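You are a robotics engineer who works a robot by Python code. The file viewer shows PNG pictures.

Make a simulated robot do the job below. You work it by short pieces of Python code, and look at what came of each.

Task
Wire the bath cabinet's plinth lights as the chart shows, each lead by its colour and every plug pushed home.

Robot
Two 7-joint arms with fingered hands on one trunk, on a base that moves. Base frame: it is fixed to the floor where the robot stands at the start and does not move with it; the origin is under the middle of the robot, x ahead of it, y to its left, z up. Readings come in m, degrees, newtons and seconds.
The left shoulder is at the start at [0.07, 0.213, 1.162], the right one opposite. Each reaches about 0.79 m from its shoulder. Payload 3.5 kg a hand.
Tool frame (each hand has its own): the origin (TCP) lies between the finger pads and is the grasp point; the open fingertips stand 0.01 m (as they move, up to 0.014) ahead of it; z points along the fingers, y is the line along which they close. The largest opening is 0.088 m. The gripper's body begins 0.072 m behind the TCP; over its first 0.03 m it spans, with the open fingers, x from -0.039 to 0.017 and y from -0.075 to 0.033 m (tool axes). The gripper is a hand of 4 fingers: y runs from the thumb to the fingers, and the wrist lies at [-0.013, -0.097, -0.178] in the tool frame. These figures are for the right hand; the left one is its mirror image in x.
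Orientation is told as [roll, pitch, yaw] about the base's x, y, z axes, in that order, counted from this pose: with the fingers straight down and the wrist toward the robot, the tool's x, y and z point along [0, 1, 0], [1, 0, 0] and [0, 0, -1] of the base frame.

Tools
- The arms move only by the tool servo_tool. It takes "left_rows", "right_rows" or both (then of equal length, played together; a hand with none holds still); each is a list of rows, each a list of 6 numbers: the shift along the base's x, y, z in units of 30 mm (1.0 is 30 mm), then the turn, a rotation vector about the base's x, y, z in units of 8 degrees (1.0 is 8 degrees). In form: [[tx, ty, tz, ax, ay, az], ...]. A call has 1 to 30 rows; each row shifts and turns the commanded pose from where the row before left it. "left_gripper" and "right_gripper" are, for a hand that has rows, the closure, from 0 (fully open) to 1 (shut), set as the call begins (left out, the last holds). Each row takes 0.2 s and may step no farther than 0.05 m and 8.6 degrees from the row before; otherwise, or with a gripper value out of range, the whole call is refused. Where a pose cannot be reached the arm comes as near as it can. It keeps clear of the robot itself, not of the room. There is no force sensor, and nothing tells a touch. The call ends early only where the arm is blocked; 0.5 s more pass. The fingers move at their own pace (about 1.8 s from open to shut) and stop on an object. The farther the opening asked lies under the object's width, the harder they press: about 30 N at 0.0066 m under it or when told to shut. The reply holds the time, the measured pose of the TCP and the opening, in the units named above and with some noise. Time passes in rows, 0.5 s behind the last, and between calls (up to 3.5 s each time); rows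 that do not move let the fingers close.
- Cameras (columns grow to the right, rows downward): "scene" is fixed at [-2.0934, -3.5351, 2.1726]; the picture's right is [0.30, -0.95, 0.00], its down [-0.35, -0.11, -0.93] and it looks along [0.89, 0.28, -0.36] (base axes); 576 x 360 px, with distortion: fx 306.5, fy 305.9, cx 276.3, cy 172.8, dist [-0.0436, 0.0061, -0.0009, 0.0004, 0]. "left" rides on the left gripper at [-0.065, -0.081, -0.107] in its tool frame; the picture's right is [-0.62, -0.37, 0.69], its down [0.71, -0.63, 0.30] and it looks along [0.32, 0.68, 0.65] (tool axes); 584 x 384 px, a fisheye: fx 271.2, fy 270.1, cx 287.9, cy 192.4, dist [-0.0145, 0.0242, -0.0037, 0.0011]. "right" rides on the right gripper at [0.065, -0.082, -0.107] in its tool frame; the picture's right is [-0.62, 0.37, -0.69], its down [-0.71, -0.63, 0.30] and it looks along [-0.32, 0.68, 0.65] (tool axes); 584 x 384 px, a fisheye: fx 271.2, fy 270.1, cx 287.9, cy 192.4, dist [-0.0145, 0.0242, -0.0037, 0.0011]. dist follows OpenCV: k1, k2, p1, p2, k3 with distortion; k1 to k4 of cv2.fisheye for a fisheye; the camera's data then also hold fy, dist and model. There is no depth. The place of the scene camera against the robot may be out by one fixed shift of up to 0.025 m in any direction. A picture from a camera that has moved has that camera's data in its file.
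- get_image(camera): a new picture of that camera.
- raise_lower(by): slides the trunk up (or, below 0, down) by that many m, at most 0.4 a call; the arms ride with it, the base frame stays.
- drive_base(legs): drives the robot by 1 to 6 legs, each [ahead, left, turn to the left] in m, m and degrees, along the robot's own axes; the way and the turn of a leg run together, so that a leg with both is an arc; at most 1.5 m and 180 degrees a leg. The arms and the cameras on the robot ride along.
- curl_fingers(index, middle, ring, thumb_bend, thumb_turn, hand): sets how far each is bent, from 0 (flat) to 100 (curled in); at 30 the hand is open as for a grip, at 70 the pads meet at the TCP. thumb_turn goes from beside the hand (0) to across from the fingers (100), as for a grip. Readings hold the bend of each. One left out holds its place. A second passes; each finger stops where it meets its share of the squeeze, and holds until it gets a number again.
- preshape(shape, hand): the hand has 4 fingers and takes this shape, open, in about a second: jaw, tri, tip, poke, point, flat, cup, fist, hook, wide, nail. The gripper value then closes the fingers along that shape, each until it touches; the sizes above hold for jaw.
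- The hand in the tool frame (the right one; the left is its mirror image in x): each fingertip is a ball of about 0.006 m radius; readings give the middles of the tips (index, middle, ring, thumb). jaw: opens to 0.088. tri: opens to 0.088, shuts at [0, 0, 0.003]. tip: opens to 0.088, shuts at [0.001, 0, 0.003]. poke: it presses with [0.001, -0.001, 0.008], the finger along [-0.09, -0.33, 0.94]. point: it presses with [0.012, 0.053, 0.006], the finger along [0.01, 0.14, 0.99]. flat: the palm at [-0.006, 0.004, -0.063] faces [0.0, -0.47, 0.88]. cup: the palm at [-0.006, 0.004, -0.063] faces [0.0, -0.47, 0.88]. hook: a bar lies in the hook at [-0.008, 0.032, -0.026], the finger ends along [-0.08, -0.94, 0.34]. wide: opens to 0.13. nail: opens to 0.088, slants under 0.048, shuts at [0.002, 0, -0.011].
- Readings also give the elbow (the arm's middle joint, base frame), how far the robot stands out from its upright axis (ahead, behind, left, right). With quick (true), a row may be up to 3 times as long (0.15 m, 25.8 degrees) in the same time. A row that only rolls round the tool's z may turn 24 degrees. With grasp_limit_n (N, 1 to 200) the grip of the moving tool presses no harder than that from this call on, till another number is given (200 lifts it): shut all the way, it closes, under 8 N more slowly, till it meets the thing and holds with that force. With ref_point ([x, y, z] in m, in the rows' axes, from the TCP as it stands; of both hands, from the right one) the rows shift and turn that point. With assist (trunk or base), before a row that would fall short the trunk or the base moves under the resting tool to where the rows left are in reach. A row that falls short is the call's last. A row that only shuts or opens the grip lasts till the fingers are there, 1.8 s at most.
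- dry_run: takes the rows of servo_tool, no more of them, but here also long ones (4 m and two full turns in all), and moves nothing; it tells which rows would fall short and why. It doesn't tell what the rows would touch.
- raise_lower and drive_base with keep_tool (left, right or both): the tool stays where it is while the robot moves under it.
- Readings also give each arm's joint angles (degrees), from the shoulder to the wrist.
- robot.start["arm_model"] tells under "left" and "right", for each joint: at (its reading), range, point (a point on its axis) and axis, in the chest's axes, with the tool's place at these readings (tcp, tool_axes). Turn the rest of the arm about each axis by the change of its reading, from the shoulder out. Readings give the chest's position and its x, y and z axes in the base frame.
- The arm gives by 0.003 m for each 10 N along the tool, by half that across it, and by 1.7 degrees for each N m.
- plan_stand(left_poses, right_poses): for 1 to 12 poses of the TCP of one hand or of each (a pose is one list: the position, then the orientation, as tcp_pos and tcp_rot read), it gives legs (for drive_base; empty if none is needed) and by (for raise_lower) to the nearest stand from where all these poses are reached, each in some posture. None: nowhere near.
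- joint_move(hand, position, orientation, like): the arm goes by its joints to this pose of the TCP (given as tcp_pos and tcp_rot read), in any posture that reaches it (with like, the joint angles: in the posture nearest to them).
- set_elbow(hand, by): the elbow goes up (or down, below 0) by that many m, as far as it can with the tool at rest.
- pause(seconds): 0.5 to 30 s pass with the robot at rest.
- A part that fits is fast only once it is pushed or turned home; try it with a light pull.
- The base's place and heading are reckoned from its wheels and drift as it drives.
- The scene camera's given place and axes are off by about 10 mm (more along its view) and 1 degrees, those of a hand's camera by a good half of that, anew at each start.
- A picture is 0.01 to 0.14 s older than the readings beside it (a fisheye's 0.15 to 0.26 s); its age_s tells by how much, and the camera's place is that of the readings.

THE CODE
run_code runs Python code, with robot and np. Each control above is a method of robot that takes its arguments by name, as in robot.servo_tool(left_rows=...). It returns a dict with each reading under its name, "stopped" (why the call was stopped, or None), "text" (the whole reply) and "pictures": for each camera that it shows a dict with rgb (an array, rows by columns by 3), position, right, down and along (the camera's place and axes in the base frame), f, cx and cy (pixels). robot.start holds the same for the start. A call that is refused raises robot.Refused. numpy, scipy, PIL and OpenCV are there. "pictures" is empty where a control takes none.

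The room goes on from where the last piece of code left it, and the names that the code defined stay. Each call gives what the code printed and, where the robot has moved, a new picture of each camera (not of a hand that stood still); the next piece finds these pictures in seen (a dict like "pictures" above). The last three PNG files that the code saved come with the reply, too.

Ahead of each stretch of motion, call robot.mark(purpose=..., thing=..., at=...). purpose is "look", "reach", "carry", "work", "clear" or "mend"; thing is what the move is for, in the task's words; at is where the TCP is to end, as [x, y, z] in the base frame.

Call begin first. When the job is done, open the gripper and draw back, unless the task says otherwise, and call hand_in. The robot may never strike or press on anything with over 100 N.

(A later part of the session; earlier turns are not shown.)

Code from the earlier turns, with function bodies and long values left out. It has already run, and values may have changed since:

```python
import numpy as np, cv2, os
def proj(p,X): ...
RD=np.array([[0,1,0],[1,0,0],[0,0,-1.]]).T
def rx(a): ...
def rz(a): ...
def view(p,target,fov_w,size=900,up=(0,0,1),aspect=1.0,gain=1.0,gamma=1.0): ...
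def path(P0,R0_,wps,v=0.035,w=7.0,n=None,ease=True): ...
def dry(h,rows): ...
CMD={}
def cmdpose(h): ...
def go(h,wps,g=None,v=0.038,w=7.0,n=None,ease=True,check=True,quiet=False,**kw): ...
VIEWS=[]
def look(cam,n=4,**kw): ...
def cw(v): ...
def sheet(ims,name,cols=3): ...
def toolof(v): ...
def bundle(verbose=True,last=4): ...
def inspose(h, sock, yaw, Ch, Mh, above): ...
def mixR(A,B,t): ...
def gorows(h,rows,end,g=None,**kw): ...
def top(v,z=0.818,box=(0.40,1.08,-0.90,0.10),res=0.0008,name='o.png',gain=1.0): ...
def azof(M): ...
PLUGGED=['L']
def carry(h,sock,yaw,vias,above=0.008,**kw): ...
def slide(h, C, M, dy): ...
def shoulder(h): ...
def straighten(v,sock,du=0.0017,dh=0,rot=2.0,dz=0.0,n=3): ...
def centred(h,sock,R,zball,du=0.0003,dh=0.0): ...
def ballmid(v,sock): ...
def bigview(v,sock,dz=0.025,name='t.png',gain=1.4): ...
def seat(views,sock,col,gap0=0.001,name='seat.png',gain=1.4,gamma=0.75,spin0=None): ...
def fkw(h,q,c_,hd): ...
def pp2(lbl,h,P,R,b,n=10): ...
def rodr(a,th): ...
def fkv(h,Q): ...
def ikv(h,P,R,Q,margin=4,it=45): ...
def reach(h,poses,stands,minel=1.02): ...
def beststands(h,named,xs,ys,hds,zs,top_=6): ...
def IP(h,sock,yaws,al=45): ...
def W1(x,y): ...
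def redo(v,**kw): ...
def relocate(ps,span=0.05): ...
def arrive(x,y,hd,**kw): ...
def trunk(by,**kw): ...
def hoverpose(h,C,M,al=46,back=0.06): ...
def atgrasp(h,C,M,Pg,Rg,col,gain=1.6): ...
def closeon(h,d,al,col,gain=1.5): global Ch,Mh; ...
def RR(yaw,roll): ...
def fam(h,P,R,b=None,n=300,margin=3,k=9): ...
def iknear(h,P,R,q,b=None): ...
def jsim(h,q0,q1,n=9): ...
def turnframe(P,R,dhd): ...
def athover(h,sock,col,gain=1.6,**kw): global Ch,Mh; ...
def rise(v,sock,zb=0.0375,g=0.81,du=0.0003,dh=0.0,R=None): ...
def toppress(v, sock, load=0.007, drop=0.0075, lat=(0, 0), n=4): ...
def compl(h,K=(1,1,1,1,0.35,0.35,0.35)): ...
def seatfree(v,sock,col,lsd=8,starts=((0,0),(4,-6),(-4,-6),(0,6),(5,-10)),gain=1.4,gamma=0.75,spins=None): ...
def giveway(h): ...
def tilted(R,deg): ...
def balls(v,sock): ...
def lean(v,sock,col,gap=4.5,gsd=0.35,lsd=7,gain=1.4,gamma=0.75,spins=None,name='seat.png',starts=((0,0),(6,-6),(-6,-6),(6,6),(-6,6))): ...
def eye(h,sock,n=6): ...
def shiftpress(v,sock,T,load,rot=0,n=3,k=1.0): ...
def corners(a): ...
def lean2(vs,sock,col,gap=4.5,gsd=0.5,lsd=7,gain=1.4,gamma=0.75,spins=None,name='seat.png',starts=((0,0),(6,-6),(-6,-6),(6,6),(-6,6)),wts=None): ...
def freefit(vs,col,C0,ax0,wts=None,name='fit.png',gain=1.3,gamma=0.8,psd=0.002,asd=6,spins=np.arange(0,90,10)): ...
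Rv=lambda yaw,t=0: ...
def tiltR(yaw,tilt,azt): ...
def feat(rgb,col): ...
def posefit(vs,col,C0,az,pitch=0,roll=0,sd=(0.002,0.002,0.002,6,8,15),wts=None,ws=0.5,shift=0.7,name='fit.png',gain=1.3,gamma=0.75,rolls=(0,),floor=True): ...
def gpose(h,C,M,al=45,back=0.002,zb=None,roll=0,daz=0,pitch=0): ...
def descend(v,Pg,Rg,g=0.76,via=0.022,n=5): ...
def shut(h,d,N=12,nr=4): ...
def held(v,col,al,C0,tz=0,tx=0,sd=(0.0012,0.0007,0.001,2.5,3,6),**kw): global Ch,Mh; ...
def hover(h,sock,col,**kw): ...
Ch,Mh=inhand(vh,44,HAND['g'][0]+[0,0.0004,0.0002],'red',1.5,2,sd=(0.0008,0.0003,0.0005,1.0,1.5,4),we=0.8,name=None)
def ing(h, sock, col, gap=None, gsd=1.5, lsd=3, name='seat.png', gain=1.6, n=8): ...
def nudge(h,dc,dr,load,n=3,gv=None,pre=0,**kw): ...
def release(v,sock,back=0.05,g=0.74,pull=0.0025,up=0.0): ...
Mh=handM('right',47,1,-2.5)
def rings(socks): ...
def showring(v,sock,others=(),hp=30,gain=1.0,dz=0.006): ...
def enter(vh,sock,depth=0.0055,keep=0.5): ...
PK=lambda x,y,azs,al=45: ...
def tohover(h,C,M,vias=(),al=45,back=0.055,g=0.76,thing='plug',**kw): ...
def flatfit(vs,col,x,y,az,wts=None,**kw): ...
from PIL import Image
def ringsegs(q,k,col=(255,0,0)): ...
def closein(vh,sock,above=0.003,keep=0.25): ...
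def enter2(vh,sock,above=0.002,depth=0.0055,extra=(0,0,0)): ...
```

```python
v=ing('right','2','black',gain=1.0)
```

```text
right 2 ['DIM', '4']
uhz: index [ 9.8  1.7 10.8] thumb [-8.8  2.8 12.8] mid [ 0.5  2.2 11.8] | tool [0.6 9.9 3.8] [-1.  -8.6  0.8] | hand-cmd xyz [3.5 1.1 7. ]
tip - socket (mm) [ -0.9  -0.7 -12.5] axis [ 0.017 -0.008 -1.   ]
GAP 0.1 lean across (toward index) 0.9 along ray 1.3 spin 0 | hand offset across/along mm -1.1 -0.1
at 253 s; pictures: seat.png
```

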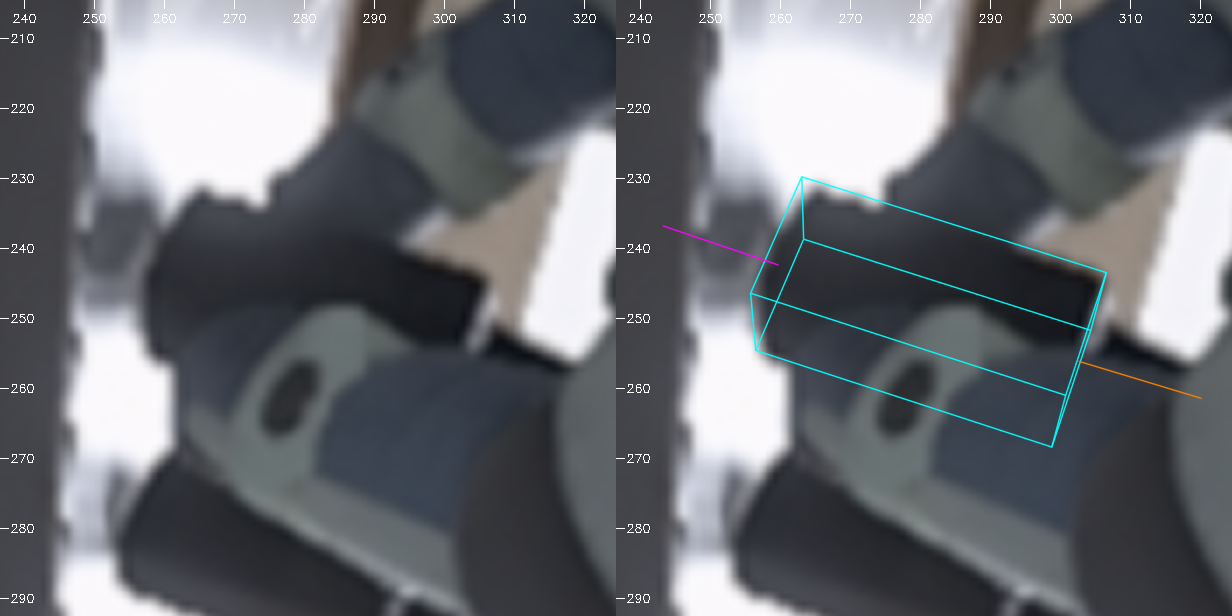

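```python
release(v,'2',back=0.045,g=0.76,up=0.014)
```

```text
right 2 rows; stopped None pos [ 0.7526 -0.3771  0.8733] err mm [-0.   0.7 -0.5] rot err [-0.4  0.  -0. ] w 0.0064 q [122.9, -7.5, -27.5, 123.2, 32.1, 4.6, 24.3] chest z 1.0941
right 6 rows; stopped None pos [ 0.744  -0.3475  0.9169] err [-0.3 -1.8  1.2] w 0.0223 q [131.0, -12.5, -26.0, 123.2, 31.6, -3.8, 20.0] chest z 1.095
at 256 s; pictures: scene, right
```

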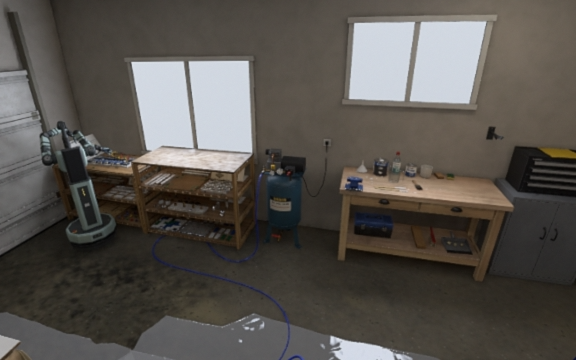

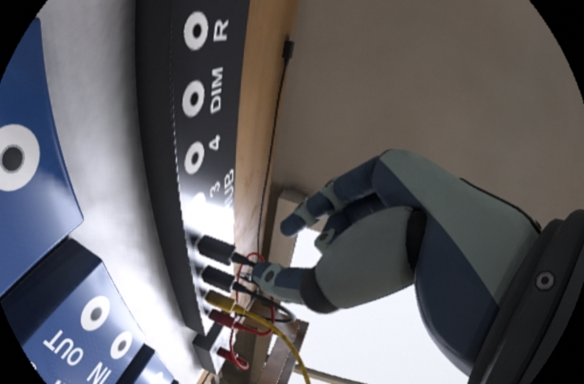

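```python
v=look('right',6,skip=PLUGGED); bundle(last=1); seat([v],'2','black',gain=1.0); seat([v],'1','black',gain=1.0,name=None)
vl=look('left',6,skip=PLUGGED)
top(vl,box=(0.78,1.12,-0.62,-0.0),res=0.0006,gain=1.3);
print([ (i,w['cam'],w.get('stand')) for i,w in enumerate(VIEWS)][-30:], VIEWS[-1].keys())
```

```text
right 3 ['R', 'DIM', '4']
('left', [-4.2, 4.0, 1.0], [-0.23, -0.23, 0.18]) ('right', [1.2, -0.1, 3.6], [0.67, -0.55, -0.22]) sd [[0.2, 0.3, 0.3], [0.2, 0.2, 0.2]]
stand 6 [ -1.78 -12.97  -2.19] z 0.8582
  right 6 3 rms 0.02 max 0.03 [0.2 0.5 0.1] [ 0.04 -0.   -0.  ]
2 gap mm 0.1 lean 0.9 0.7 spin 75
1 gap mm 0.1 lean 0.8 -0.3 spin 77
left 5 ['DOORR', 'E', 'D', 'DIMMER', 'R']
[(123, 'right', 5), (124, 'right', 5), (125, 'right', 5), (126, 'right', 5), (127, 'right', 5), (128, 'right', 5), (129, 'right', 5), (130, 'left', 5), (131, 'left', 6), (132, 'right', 6), (133, 'right', 6), (134, 'right', 6), (135, 'right', 6), (136, 'right', 6), (137, 'left', 6), (138, 'right', 6), (139, 'right', 6), (140, 'right', 6), (141, 'right', 6), (142, 'left', 6), (143, 'right', 6), (144, 'right', 6), (145, 'right', 6), (146, 'right', 6), (147, 'right', 6), (148, 'right', 6), (149, 'right', 6), (150, 'right', 6), (151, 'right', 6), (152, 'left', 6)] dict_keys(['p', 'cam', 'stand', 'obs', 'e', 'rgb', 'st'])
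at 256 s; pictures: seat.png, o.png
```

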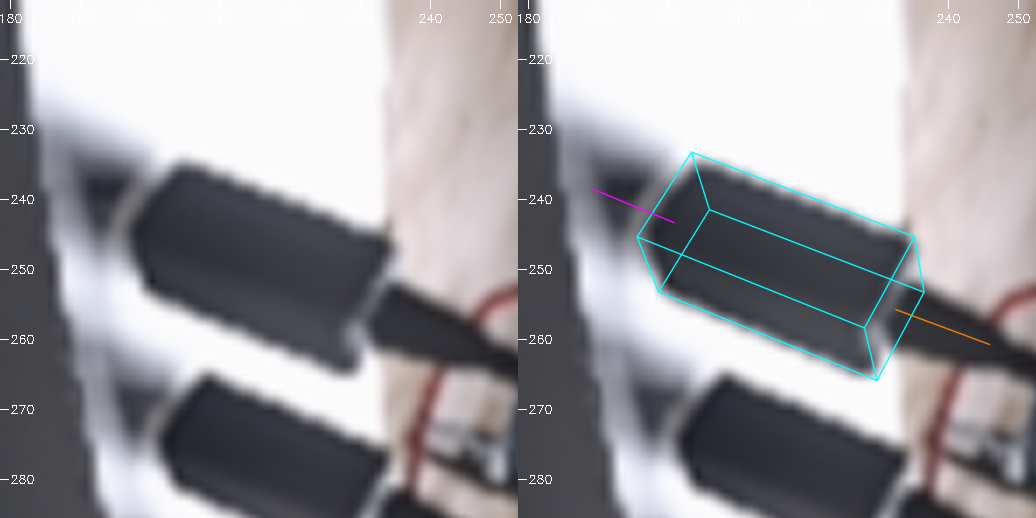

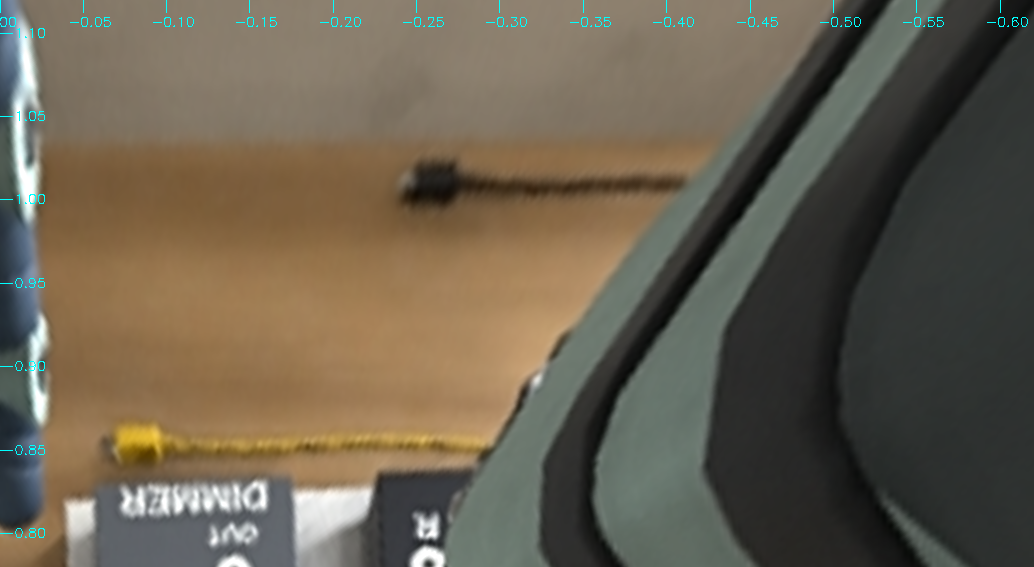

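```python
idx=[i for i in range(131,153) if VIEWS[i]['cam']=='right' and 'rgb' in VIEWS[i]]
for i in idx: print(i,np.round(cw(VIEWS[i])['position'],3))
def wallim(q,x,y0=-0.60,y1=0.0,z0=0.80,z1=1.10,res=0.001):
    Y,Z=np.meshgrid(np.arange(y1,y0,-res),np.arange(z1,z0,-res)); X=np.stack([np.full_like(Y,x),Y,Z],-1)
    uv=proj(q,X).astype(np.float32); return cv2.remap(np.asarray(q['rgb'],np.float32),uv[...,0],uv[...,1],cv2.INTER_CUBIC)
ims=[]
for i in (133,136,143,145,151,152):
    im=wallim(cw(VIEWS[i]),1.065); ims.append(np.clip((im-40)*2.5,0,255).astype(np.uint8))
sheet(ims,'t.png',2)
```

```text
132 [ 0.832 -0.38   1.1  ]
133 [ 0.838 -0.43   0.986]
134 [ 0.83  -0.39   0.941]
135 [ 0.832 -0.385  0.94 ]
136 [ 0.654 -0.313  0.925]
138 [ 0.652 -0.312  0.913]
139 [ 0.651 -0.312  0.907]
140 [ 0.651 -0.312  0.904]
141 [ 0.644 -0.279  0.949]
143 [ 0.9   -0.344  0.981]
144 [ 0.896 -0.303  0.941]
145 [ 0.896 -0.301  0.941]
146 [ 0.648 -0.277  0.927]
147 [ 0.654 -0.275  0.909]
148 [ 0.652 -0.275  0.9  ]
149 [ 0.649 -0.275  0.894]
150 [ 0.649 -0.277  0.89 ]
151 [ 0.64  -0.246  0.938]
at 256 s; pictures: t.png
```

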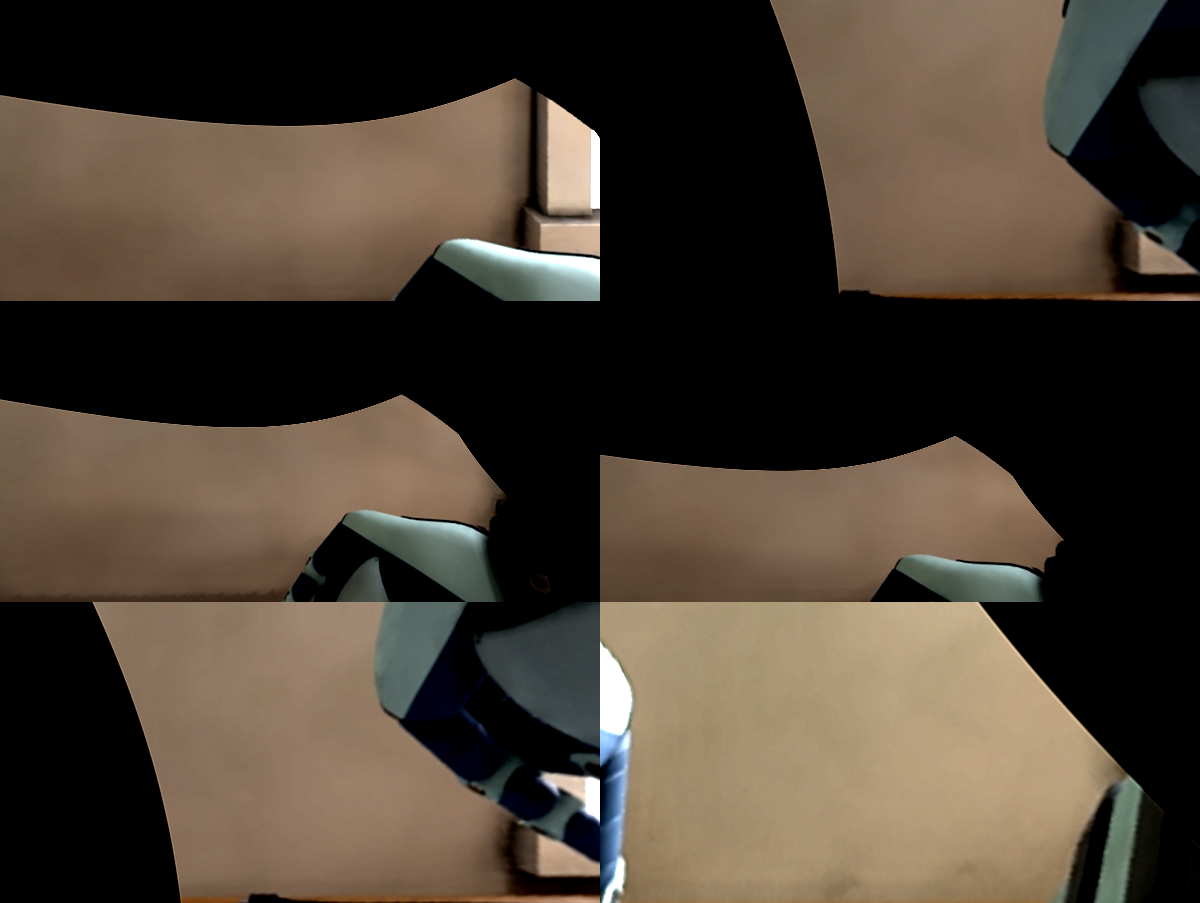

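```python
C=np.array([1.0105,-0.2615,0.8181]); M=rz(91)
Pg,Rg=gpose('right',C,M,45,0.001,zb=0.8185)
print(dry('right',path(*cmdpose('right'),[(Pg,Rg)],n=14)))
r=tohover('right',C,M,[((0.81,-0.305,0.965),0.2),((0.94,-0.285,0.945),0.68)],thing='black lead plug',v=0.036,w=7.5)
```

```text
every row is in reach
right 14 rows; stopped None pos [ 1.0126 -0.3041  0.8613] err mm [ 0.7  0.7 -2.5] rot err [-0.5 -0.1 -0.3] w 0.0223 q [107.3, 67.6, 4.2, 41.2, -25.1, -18.8, 17.8] chest z 1.094
elbow [0.6533, -0.4852, 1.0995]
at 260 s; pictures: scene, right
```

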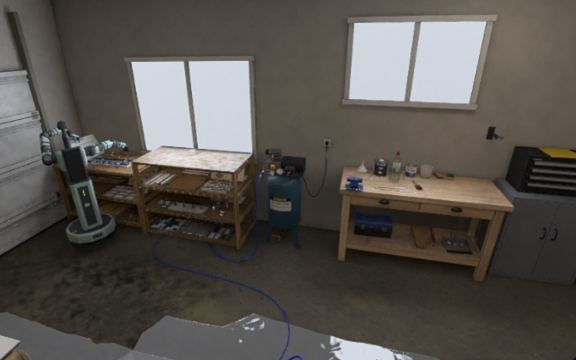

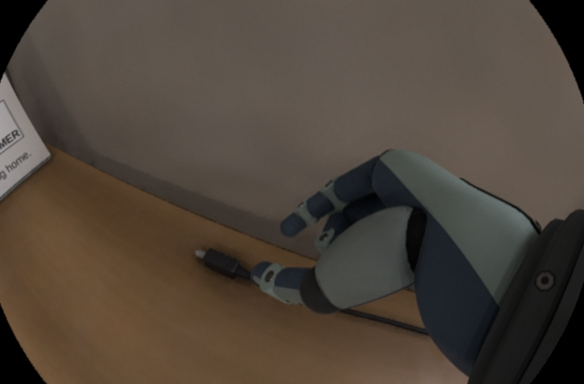

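```python
v=look('right',6,skip=PLUGGED); C,M=flatfit([v],'black',1.0105,-0.2615,91,sd=(0.0025,0.0025,0.0006,5,2,6))
print(C,azof(M),M)
```

```text
right 0 []
black centre [ 1.0099 -0.2618  0.8179] az 90.4 pitch 0.0 roll -2.0 shifts [] costs [(-93.4, -2)]
[ 1.0099 -0.2618  0.8179] 90.38625920848772 [[-0.0067 -0.9993 -0.0355]
 [ 1.     -0.0067  0.    ]
 [-0.0003 -0.0355  0.9994]]
at 260 s; pictures: fit.png
```

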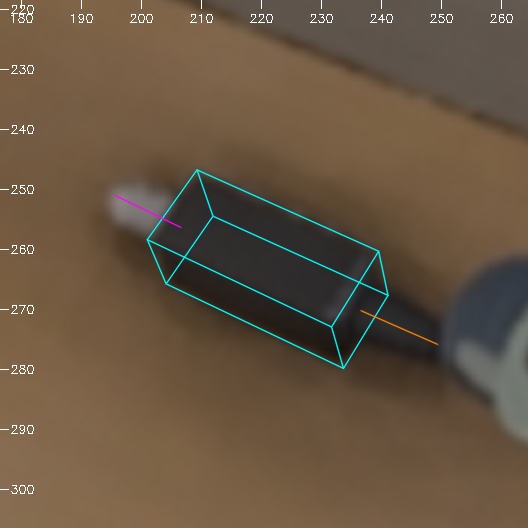

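```python
Pg,Rg=gpose('right',C,M,45,0.0025,zb=0.8182); r=descend(v,Pg,Rg)
```

```text
right 5 rows; stopped None pos [ 1.0077 -0.2665  0.8234] err mm [-2.8  0.2  3.4] rot err [ 0.1  0.2 -0.1] w 0.0223 q [91.2, 62.7, 15.2, 35.6, -25.6, -14.8, 22.6] chest z 1.094
at 262 s; pictures: scene, right
```

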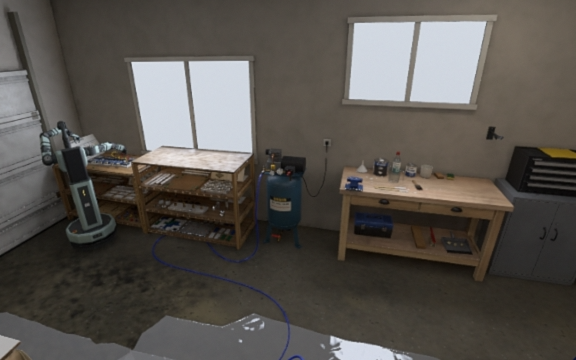

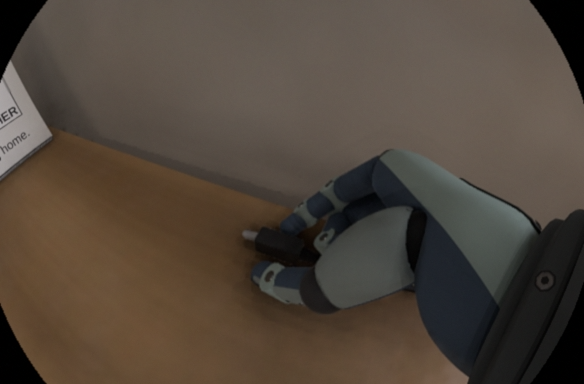

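```python
dfix=atgrasp('right',C,M,Pg,Rg,'black')
```

```text
right 0 []
hand is off by (readings) mm [-2.   0.5  3. ] | plug seen along/across/az [-1.9 -3.4  1.4] -> fix [ 3.4 -1.8 -3. ]
at 262 s; pictures: t.png
```

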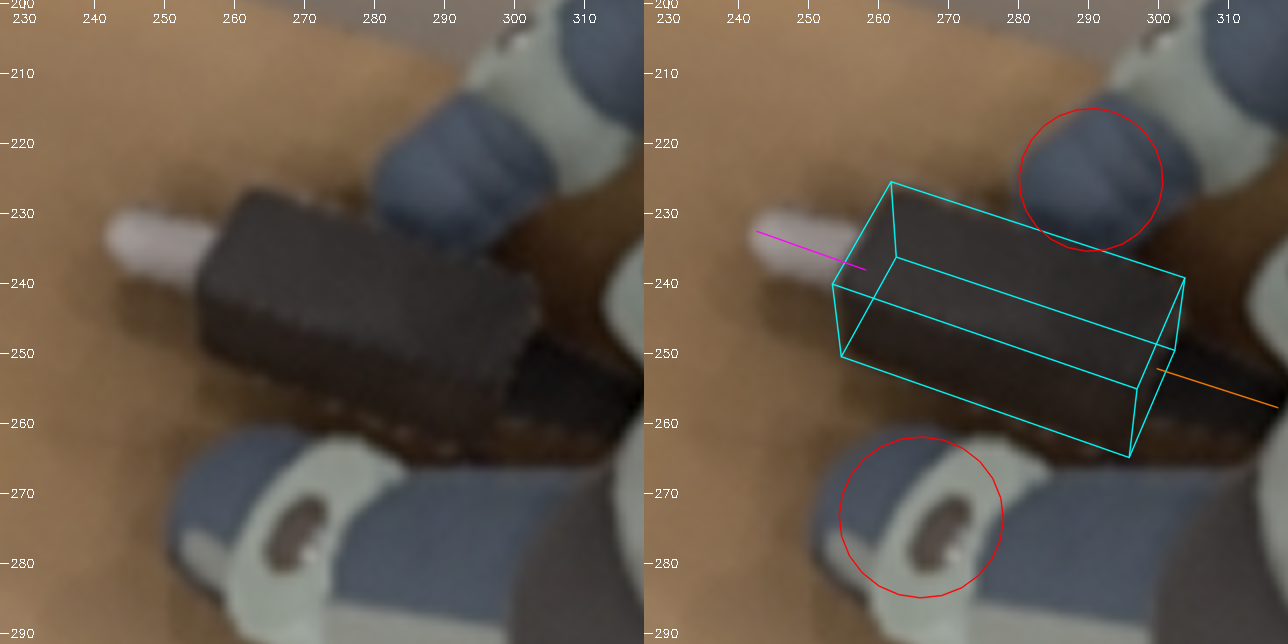

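```python
r=shut('right',[0.002,-0.001,-0.002],nr=4)
```

```text
right 4 rows; stopped None pos [ 1.0103 -0.2672  0.8212] err [-2.2  0.5  3.2] w 0.0072 q [88.1, 62.3, 17.5, 32.7, -26.3, -15.9, 23.6] chest z 1.094
at 263 s; pictures: scene, right
```

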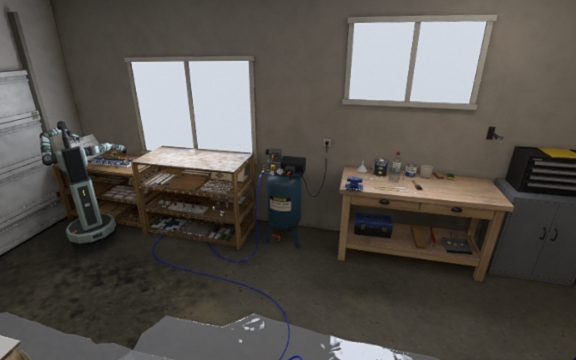

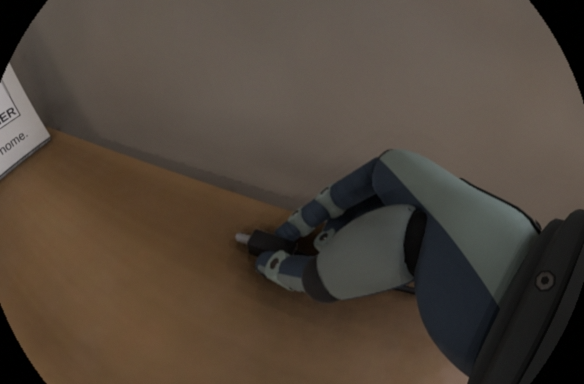

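```python
v=look('right',6,skip=PLUGGED); held(v,'black',45,Rg.T@(C-Pg),0,0)
for yw in (12,18,24,30):
    Ph,Rh=inspose('right','3',yw,Ch,Mh,-0.01); print(yw,dry('right',path(*cmdpose('right'),[(Ph+[0,0,0.05],Rh),(Ph,Rh)],n=18))[:200])
```

```text
right 0 []
in hand: d(mm) [ 0.6 -0.6  0.9] alpha,tz,tx [46.  -1.  -0.2] tip [ 0.0174 -0.0016  0.0222]
pinch on the plug: along -3.1, side 1.2, up 1.2 mm
12 every row is in reach
18 every row is in reach
24 every row is in reach
30 every row is in reach
at 263 s; pictures: scene, fit.png
```

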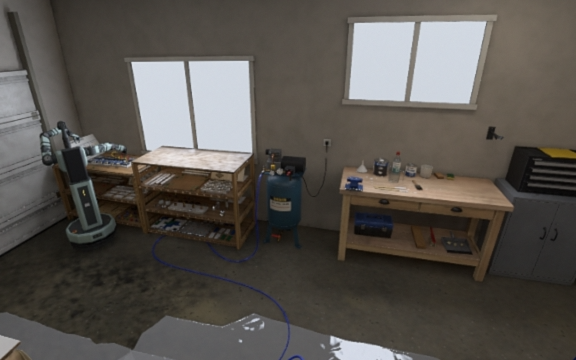

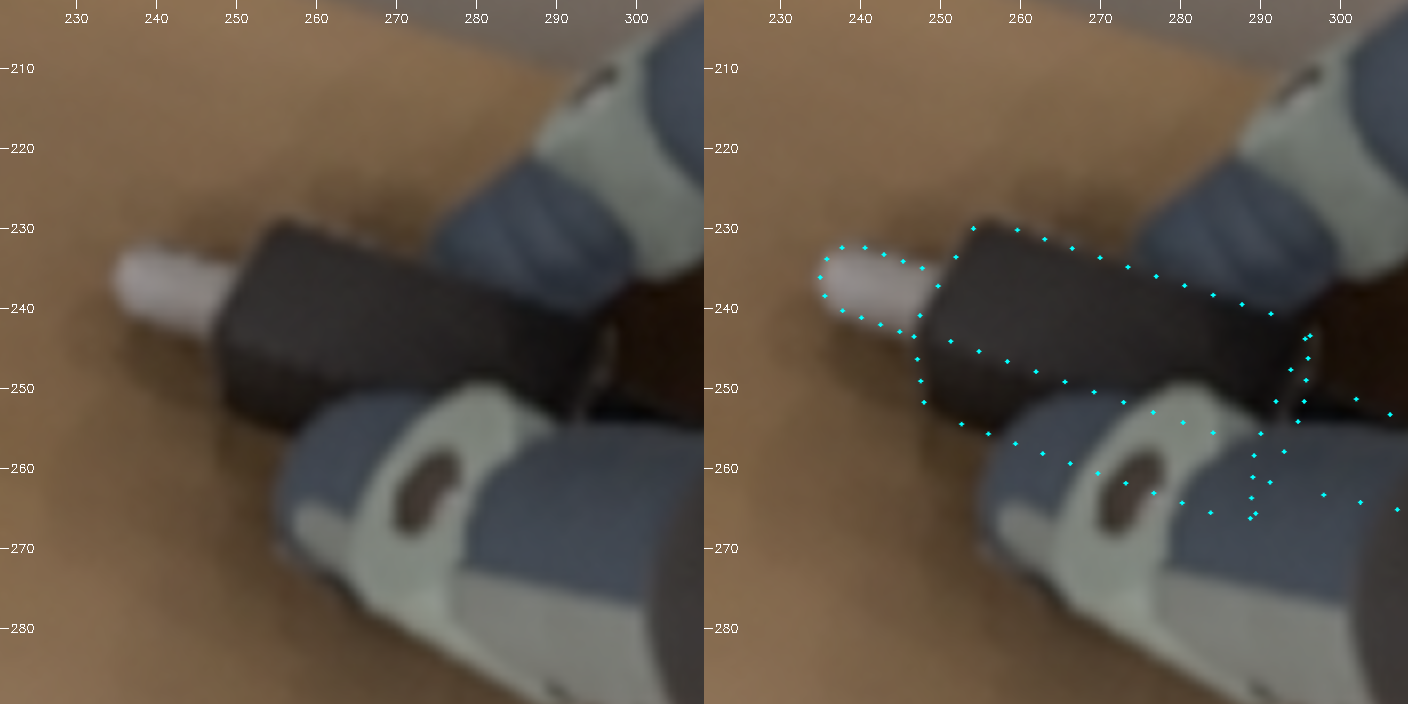

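```python
r=carry('right','3',22,[((1.004,-0.27,0.855),0.05),((0.925,-0.29,0.92),0.42),((0.80,-0.318,0.928),0.85)],above=0.008,v=0.026,w=6.5)
```

```text
right 18 rows; stopped None pos [ 0.7518 -0.344   0.8978] err mm [-0.3  0.8  3.5] rot err [-0.   0.2  0. ] w 0.0082 q [134.4, -1.0, -20.4, 126.3, 36.3, 11.9, 12.3] chest z 1.0966
at 268 s; pictures: scene, right
```

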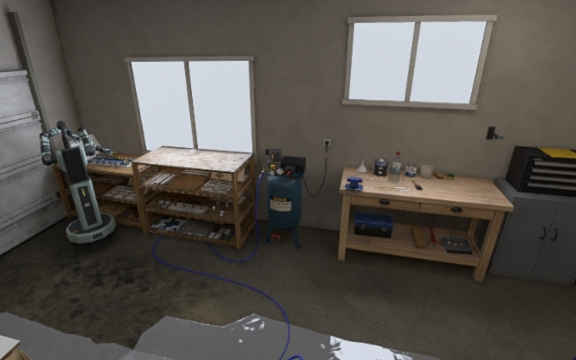

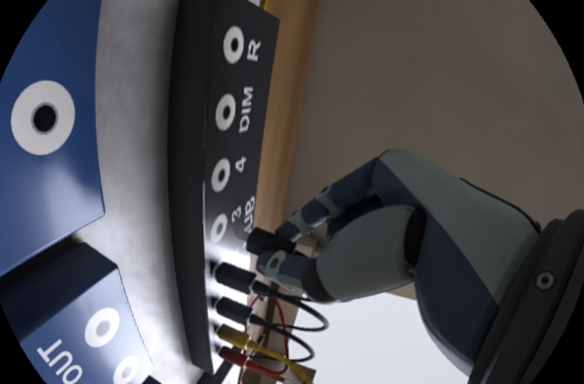

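```python
vh=hover('right','3','black'); showring(vh,'3',others=('4','2'),hp=60,gain=0.9)
```

```text
right 4 ['D', 'R', 'DIM', '4']
('left', [-4.2, 4.0, 0.9], [-0.22, -0.22, 0.18]) ('right', [1.2, -0.1, 3.5], [0.66, -0.56, -0.22]) sd [[0.2, 0.3, 0.3], [0.2, 0.2, 0.2]]
stand 6 [ -1.65 -12.93  -2.19] z 0.8581
  right 6 4 rms 0.03 max 0.05 [-0.9  0.2  0.5] [ 0.02  0.   -0.04]
in hand: d(mm) [ 0.7  0.2 -0.6] alpha,tz,tx [42.9  0.4  2.2] tip [ 0.0192 -0.0009  0.0215]
pinch on the plug: along -3.7, side 1.0, up 0.9 mm
tip - socket (mm) [-0.9  2.2 11.3] axis [ 0.003  0.059 -0.998]
uhz: index [10.2  2.5 37. ] thumb [-10.9   3.1  37.9] mid [-0.3  2.8 37.4] | tool [1.5 9.8 3. ] [  1.1 -11.3   1.7] | hand-cmd xyz [-0.8  0.3  3.9]
at 268 s; pictures: fit.png, t.png
```

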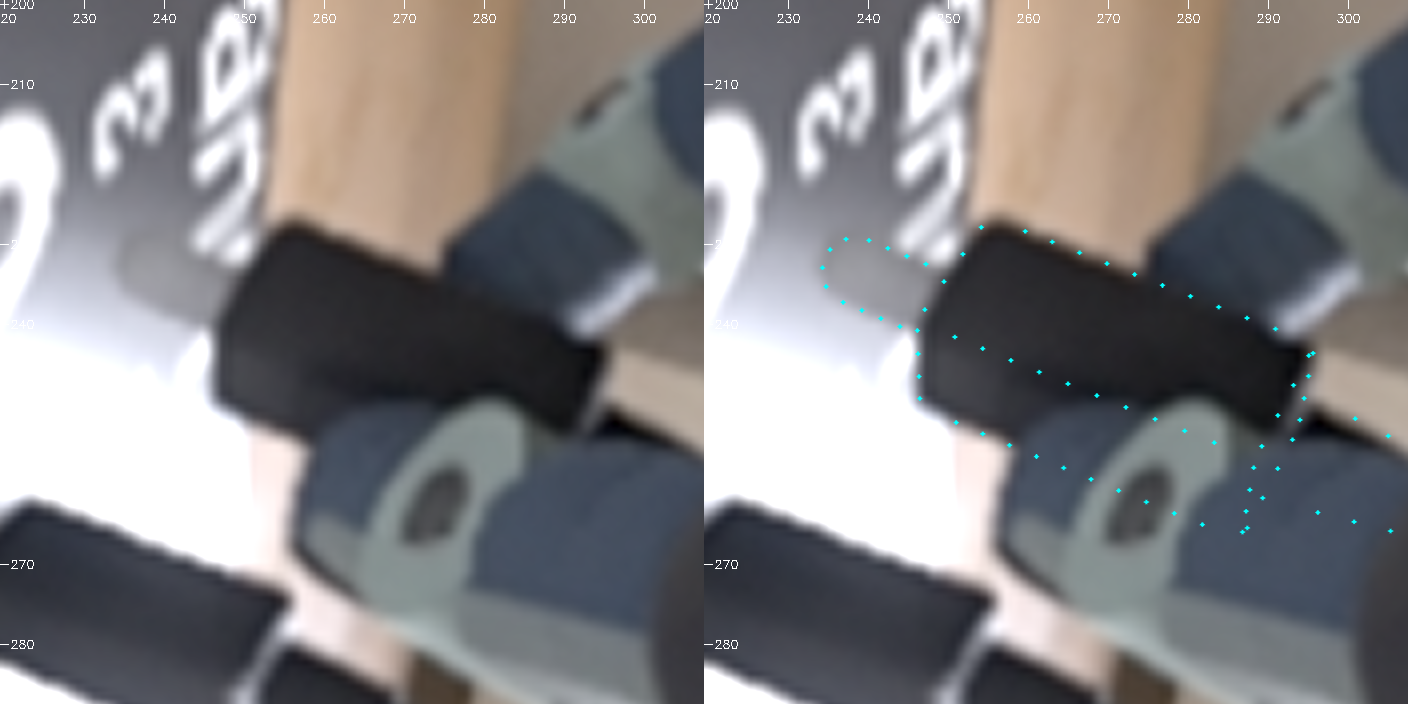

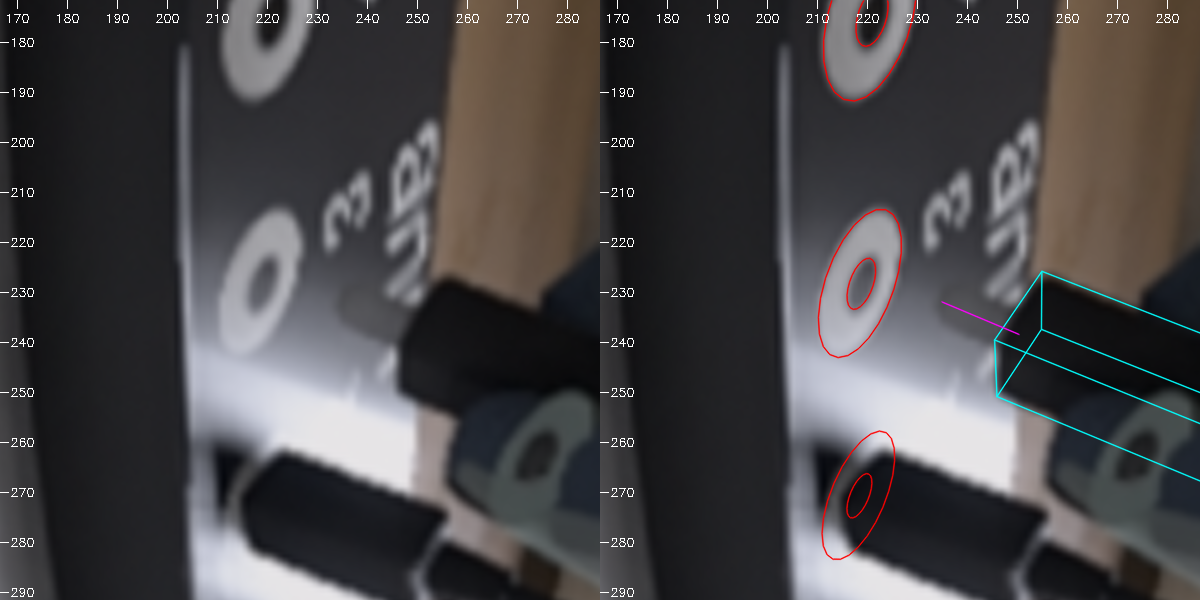

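```python
r=enter(vh,'3',keep=0.0)
```

```text
right 5 rows; stopped None pos [ 0.753  -0.3441  0.8807] err mm [ 0.8  0.9 -0.6] rot err [0.1 0.1 0. ] w 0.009 q [129.5, -1.7, -19.6, 123.8, 37.9, 10.5, 13.1] chest z 1.0976
at 269 s; pictures: scene, right
```

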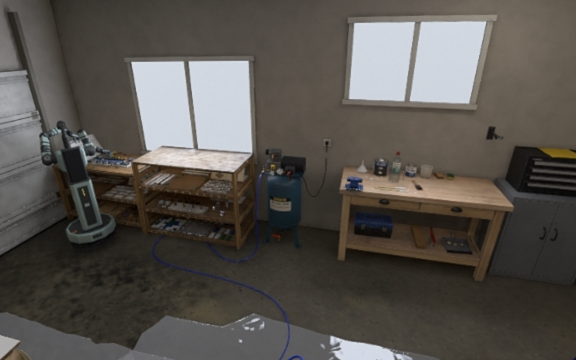

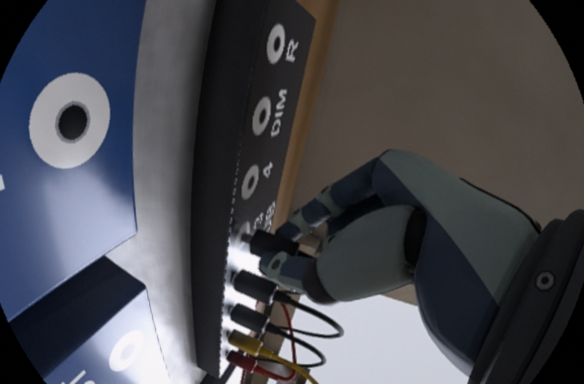

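```python
v=ing('right','3','black',gain=1.2)
```

```text
right 4 ['D', 'R', 'DIM', '4']
uhz: index [11.7  1.4 20.1] thumb [-7.7  1.2 22.3] mid [ 2.   1.3 21.2] | tool [1.5 9.8 3. ] [-0.1 -9.6  1.8] | hand-cmd xyz [0.9 0.2 0.2]
tip - socket (mm) [ 0.7  0.3 -5.3] axis [-0.002  0.002 -1.   ]
GAP 6.7 lean across (toward index) 1.8 along ray 0.3 spin -2 | hand offset across/along mm 0.6 0.4
at 269 s; pictures: seat.png
```

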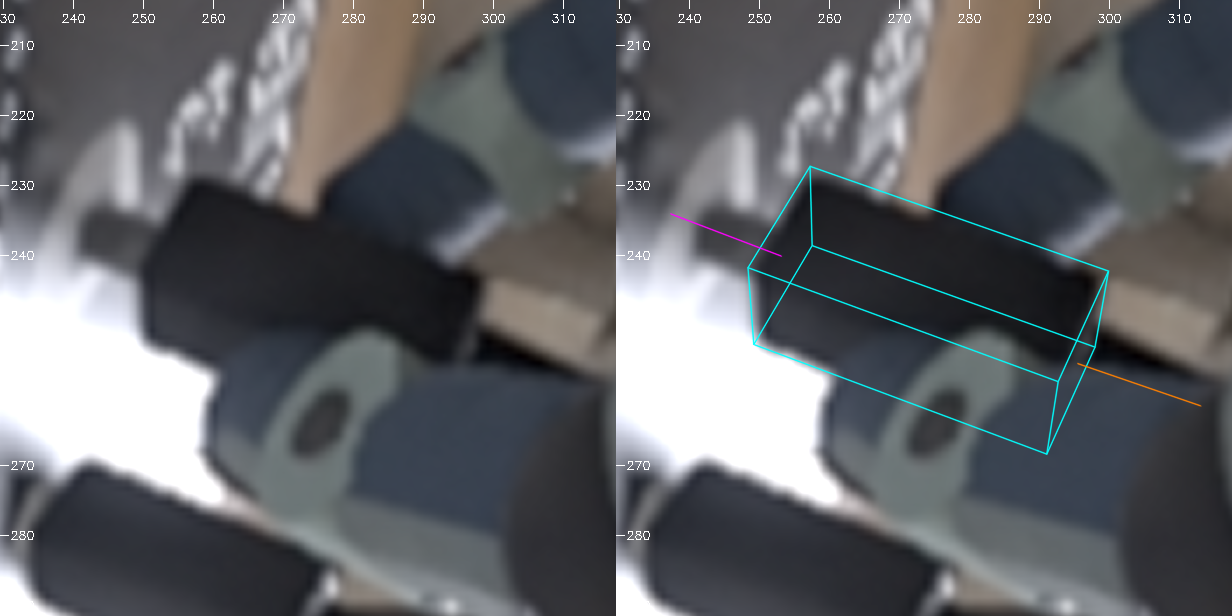

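```python
r=nudge('right',-0.7,1.2,12.5,n=6,pre=1,g=1.0,grasp_limit_n=22)
```

```text
right 7 rows; stopped None pos [ 0.7501 -0.3449  0.8753] err [1.3 1.1 6.5] w 0.0074 q [127.7, -1.9, -19.1, 123.9, 38.8, 11.6, 15.2] chest z 1.097
at 271 s; pictures: scene, right
```

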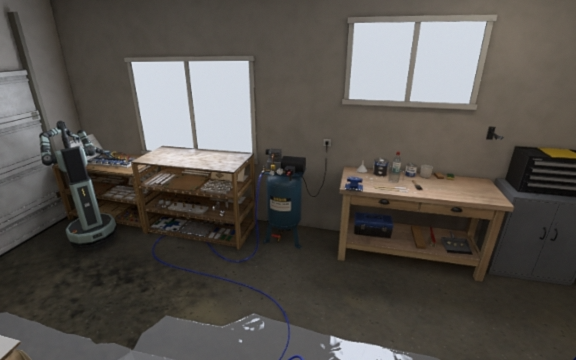

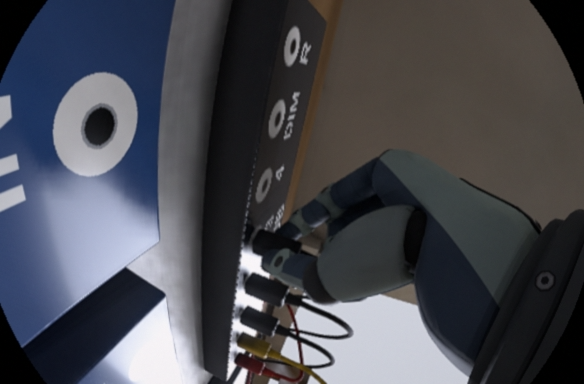

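```python
v=ing('right','3','black',gain=1.2)
```

```text
right 4 ['D', 'R', 'DIM', '4']
uhz: index [10.4  1.7 13.2] thumb [-8.1  1.7 14.6] mid [ 1.2  1.7 13.9] | tool [1.5 9.8 3. ] [ 0.4 -8.6  2. ] | hand-cmd xyz [2.8 1.  5.7]
tip - socket (mm) [ -0.3   0.  -12.3] axis [ 0.011  0.002 -1.   ]
GAP 0.9 lean across (toward index) 1.2 along ray -2.0 spin -3 | hand offset across/along mm -0.1 -0.2
at 271 s; pictures: seat.png
```

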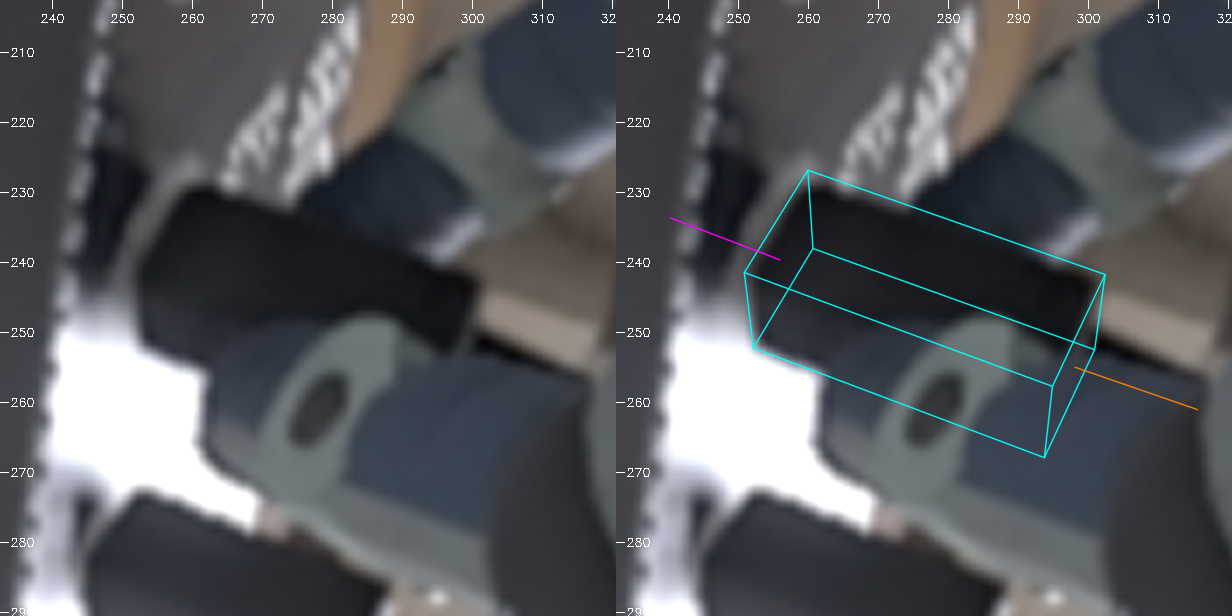

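```python
def release2(v,sock,wps,back=0.04,g=0.76,pull=0.0025,up=0.012,**kw):
    # light pull, open, and draw back along the fingers and on to the way points in one flow
    h=v['cam']; Pt,Rt=toolof(v); R=CMD[h][1]; P0=Pt+[0,0,pull]; P1=Pt-R[:,2]*back+[0,0,up]
    rows=[[0.]*6]*2+path(P0,R,[(P1,R)]+wps,**kw); assert len(rows)<=30
    go(h,[(P0,R)],n=2,ease=False)
    robot.mark(purpose='clear',thing='plug in socket '+sock,at=list(map(float,wps[-1][0])))
    PLUGGED.append(sock); return gorows(h,rows,(np.array(wps[-1][0],float),wps[-1][1]),g=g)
Rp=rz(25)@rx(-30)@RD
Pt,Rt=toolof(v)
print(dry('right',path(Pt,Rt,[(Pt-Rt[:,2]*0.04+[0,0,0.012],Rt),(np.array([0.76,-0.29,1.02]),mixR(Rt,Rp,0.5)),(np.array([0.79,-0.33,1.15]),Rp)],v=0.035)))
```

```text
every row is in reach
at 271 s; pictures: scene
```

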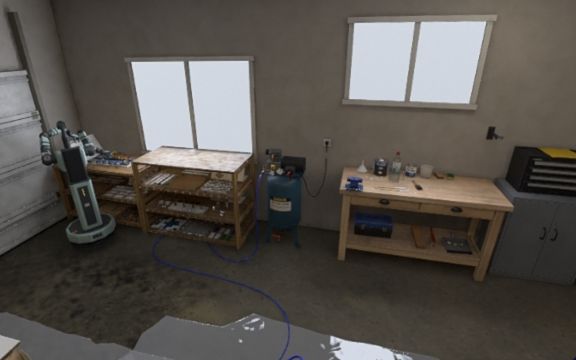

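```python
r=release2(v,'3',[(np.array([0.76,-0.29,1.02]),mixR(Rt,Rp,0.5)),(np.array([0.79,-0.33,1.15]),Rp)],v=0.035)
```

```text
Traceback (most recent call last):
  File "code276", line 1, in <module>
    r=release2(v,'3',[(np.array([0.76,-0.29,1.02]),mixR(Rt,Rp,0.5)),(np.array([0.79,-0.33,1.15]),Rp)],v=0.035)
TypeError: release2() got multiple values for argument 'v'
at 271 s; pictures: none, as the robot has not moved
```

```python
v=look('right',8,skip=PLUGGED); vl=look('left',8,skip=PLUGGED); bundle(last=2); seat([v,vl],'3','black',gain=1.2)
q=cw(v); Image.fromarray(view(q,[0.82,-0.60,0.84],0.62,size=1000,gain=1.25,gamma=0.85)).save('t.png')
top(v,box=(0.50,1.10,-0.90,-0.25),res=0.0006,gain=1.3);
```

```text
right 4 ['D', 'R', 'DIM', '4']
left 4 ['DOORR', 'E', 'DIMMER', 'R']
('left', [-4.1, 4.0, 0.9], [-0.22, -0.23, 0.18]) ('right', [1.2, -0.2, 3.5], [0.66, -0.56, -0.22]) sd [[0.2, 0.3, 0.3], [0.2, 0.2, 0.2]]
stand 6 [ -1.79 -12.81  -2.19] z 0.8582
  right 6 4 rms 0.07 max 0.13 [ 0.9 -0.6 -0.2] [-0.01  0.07  0.02]
  left 6 4 rms 0.07 max 0.16 [ 0.6 -0.9 -0.6] [-0.05  0.01 -0.01]
3 gap mm 0.8 lean 0.6 2.2 spin 73
at 271 s; pictures: seat.png, t.png, o.png
```

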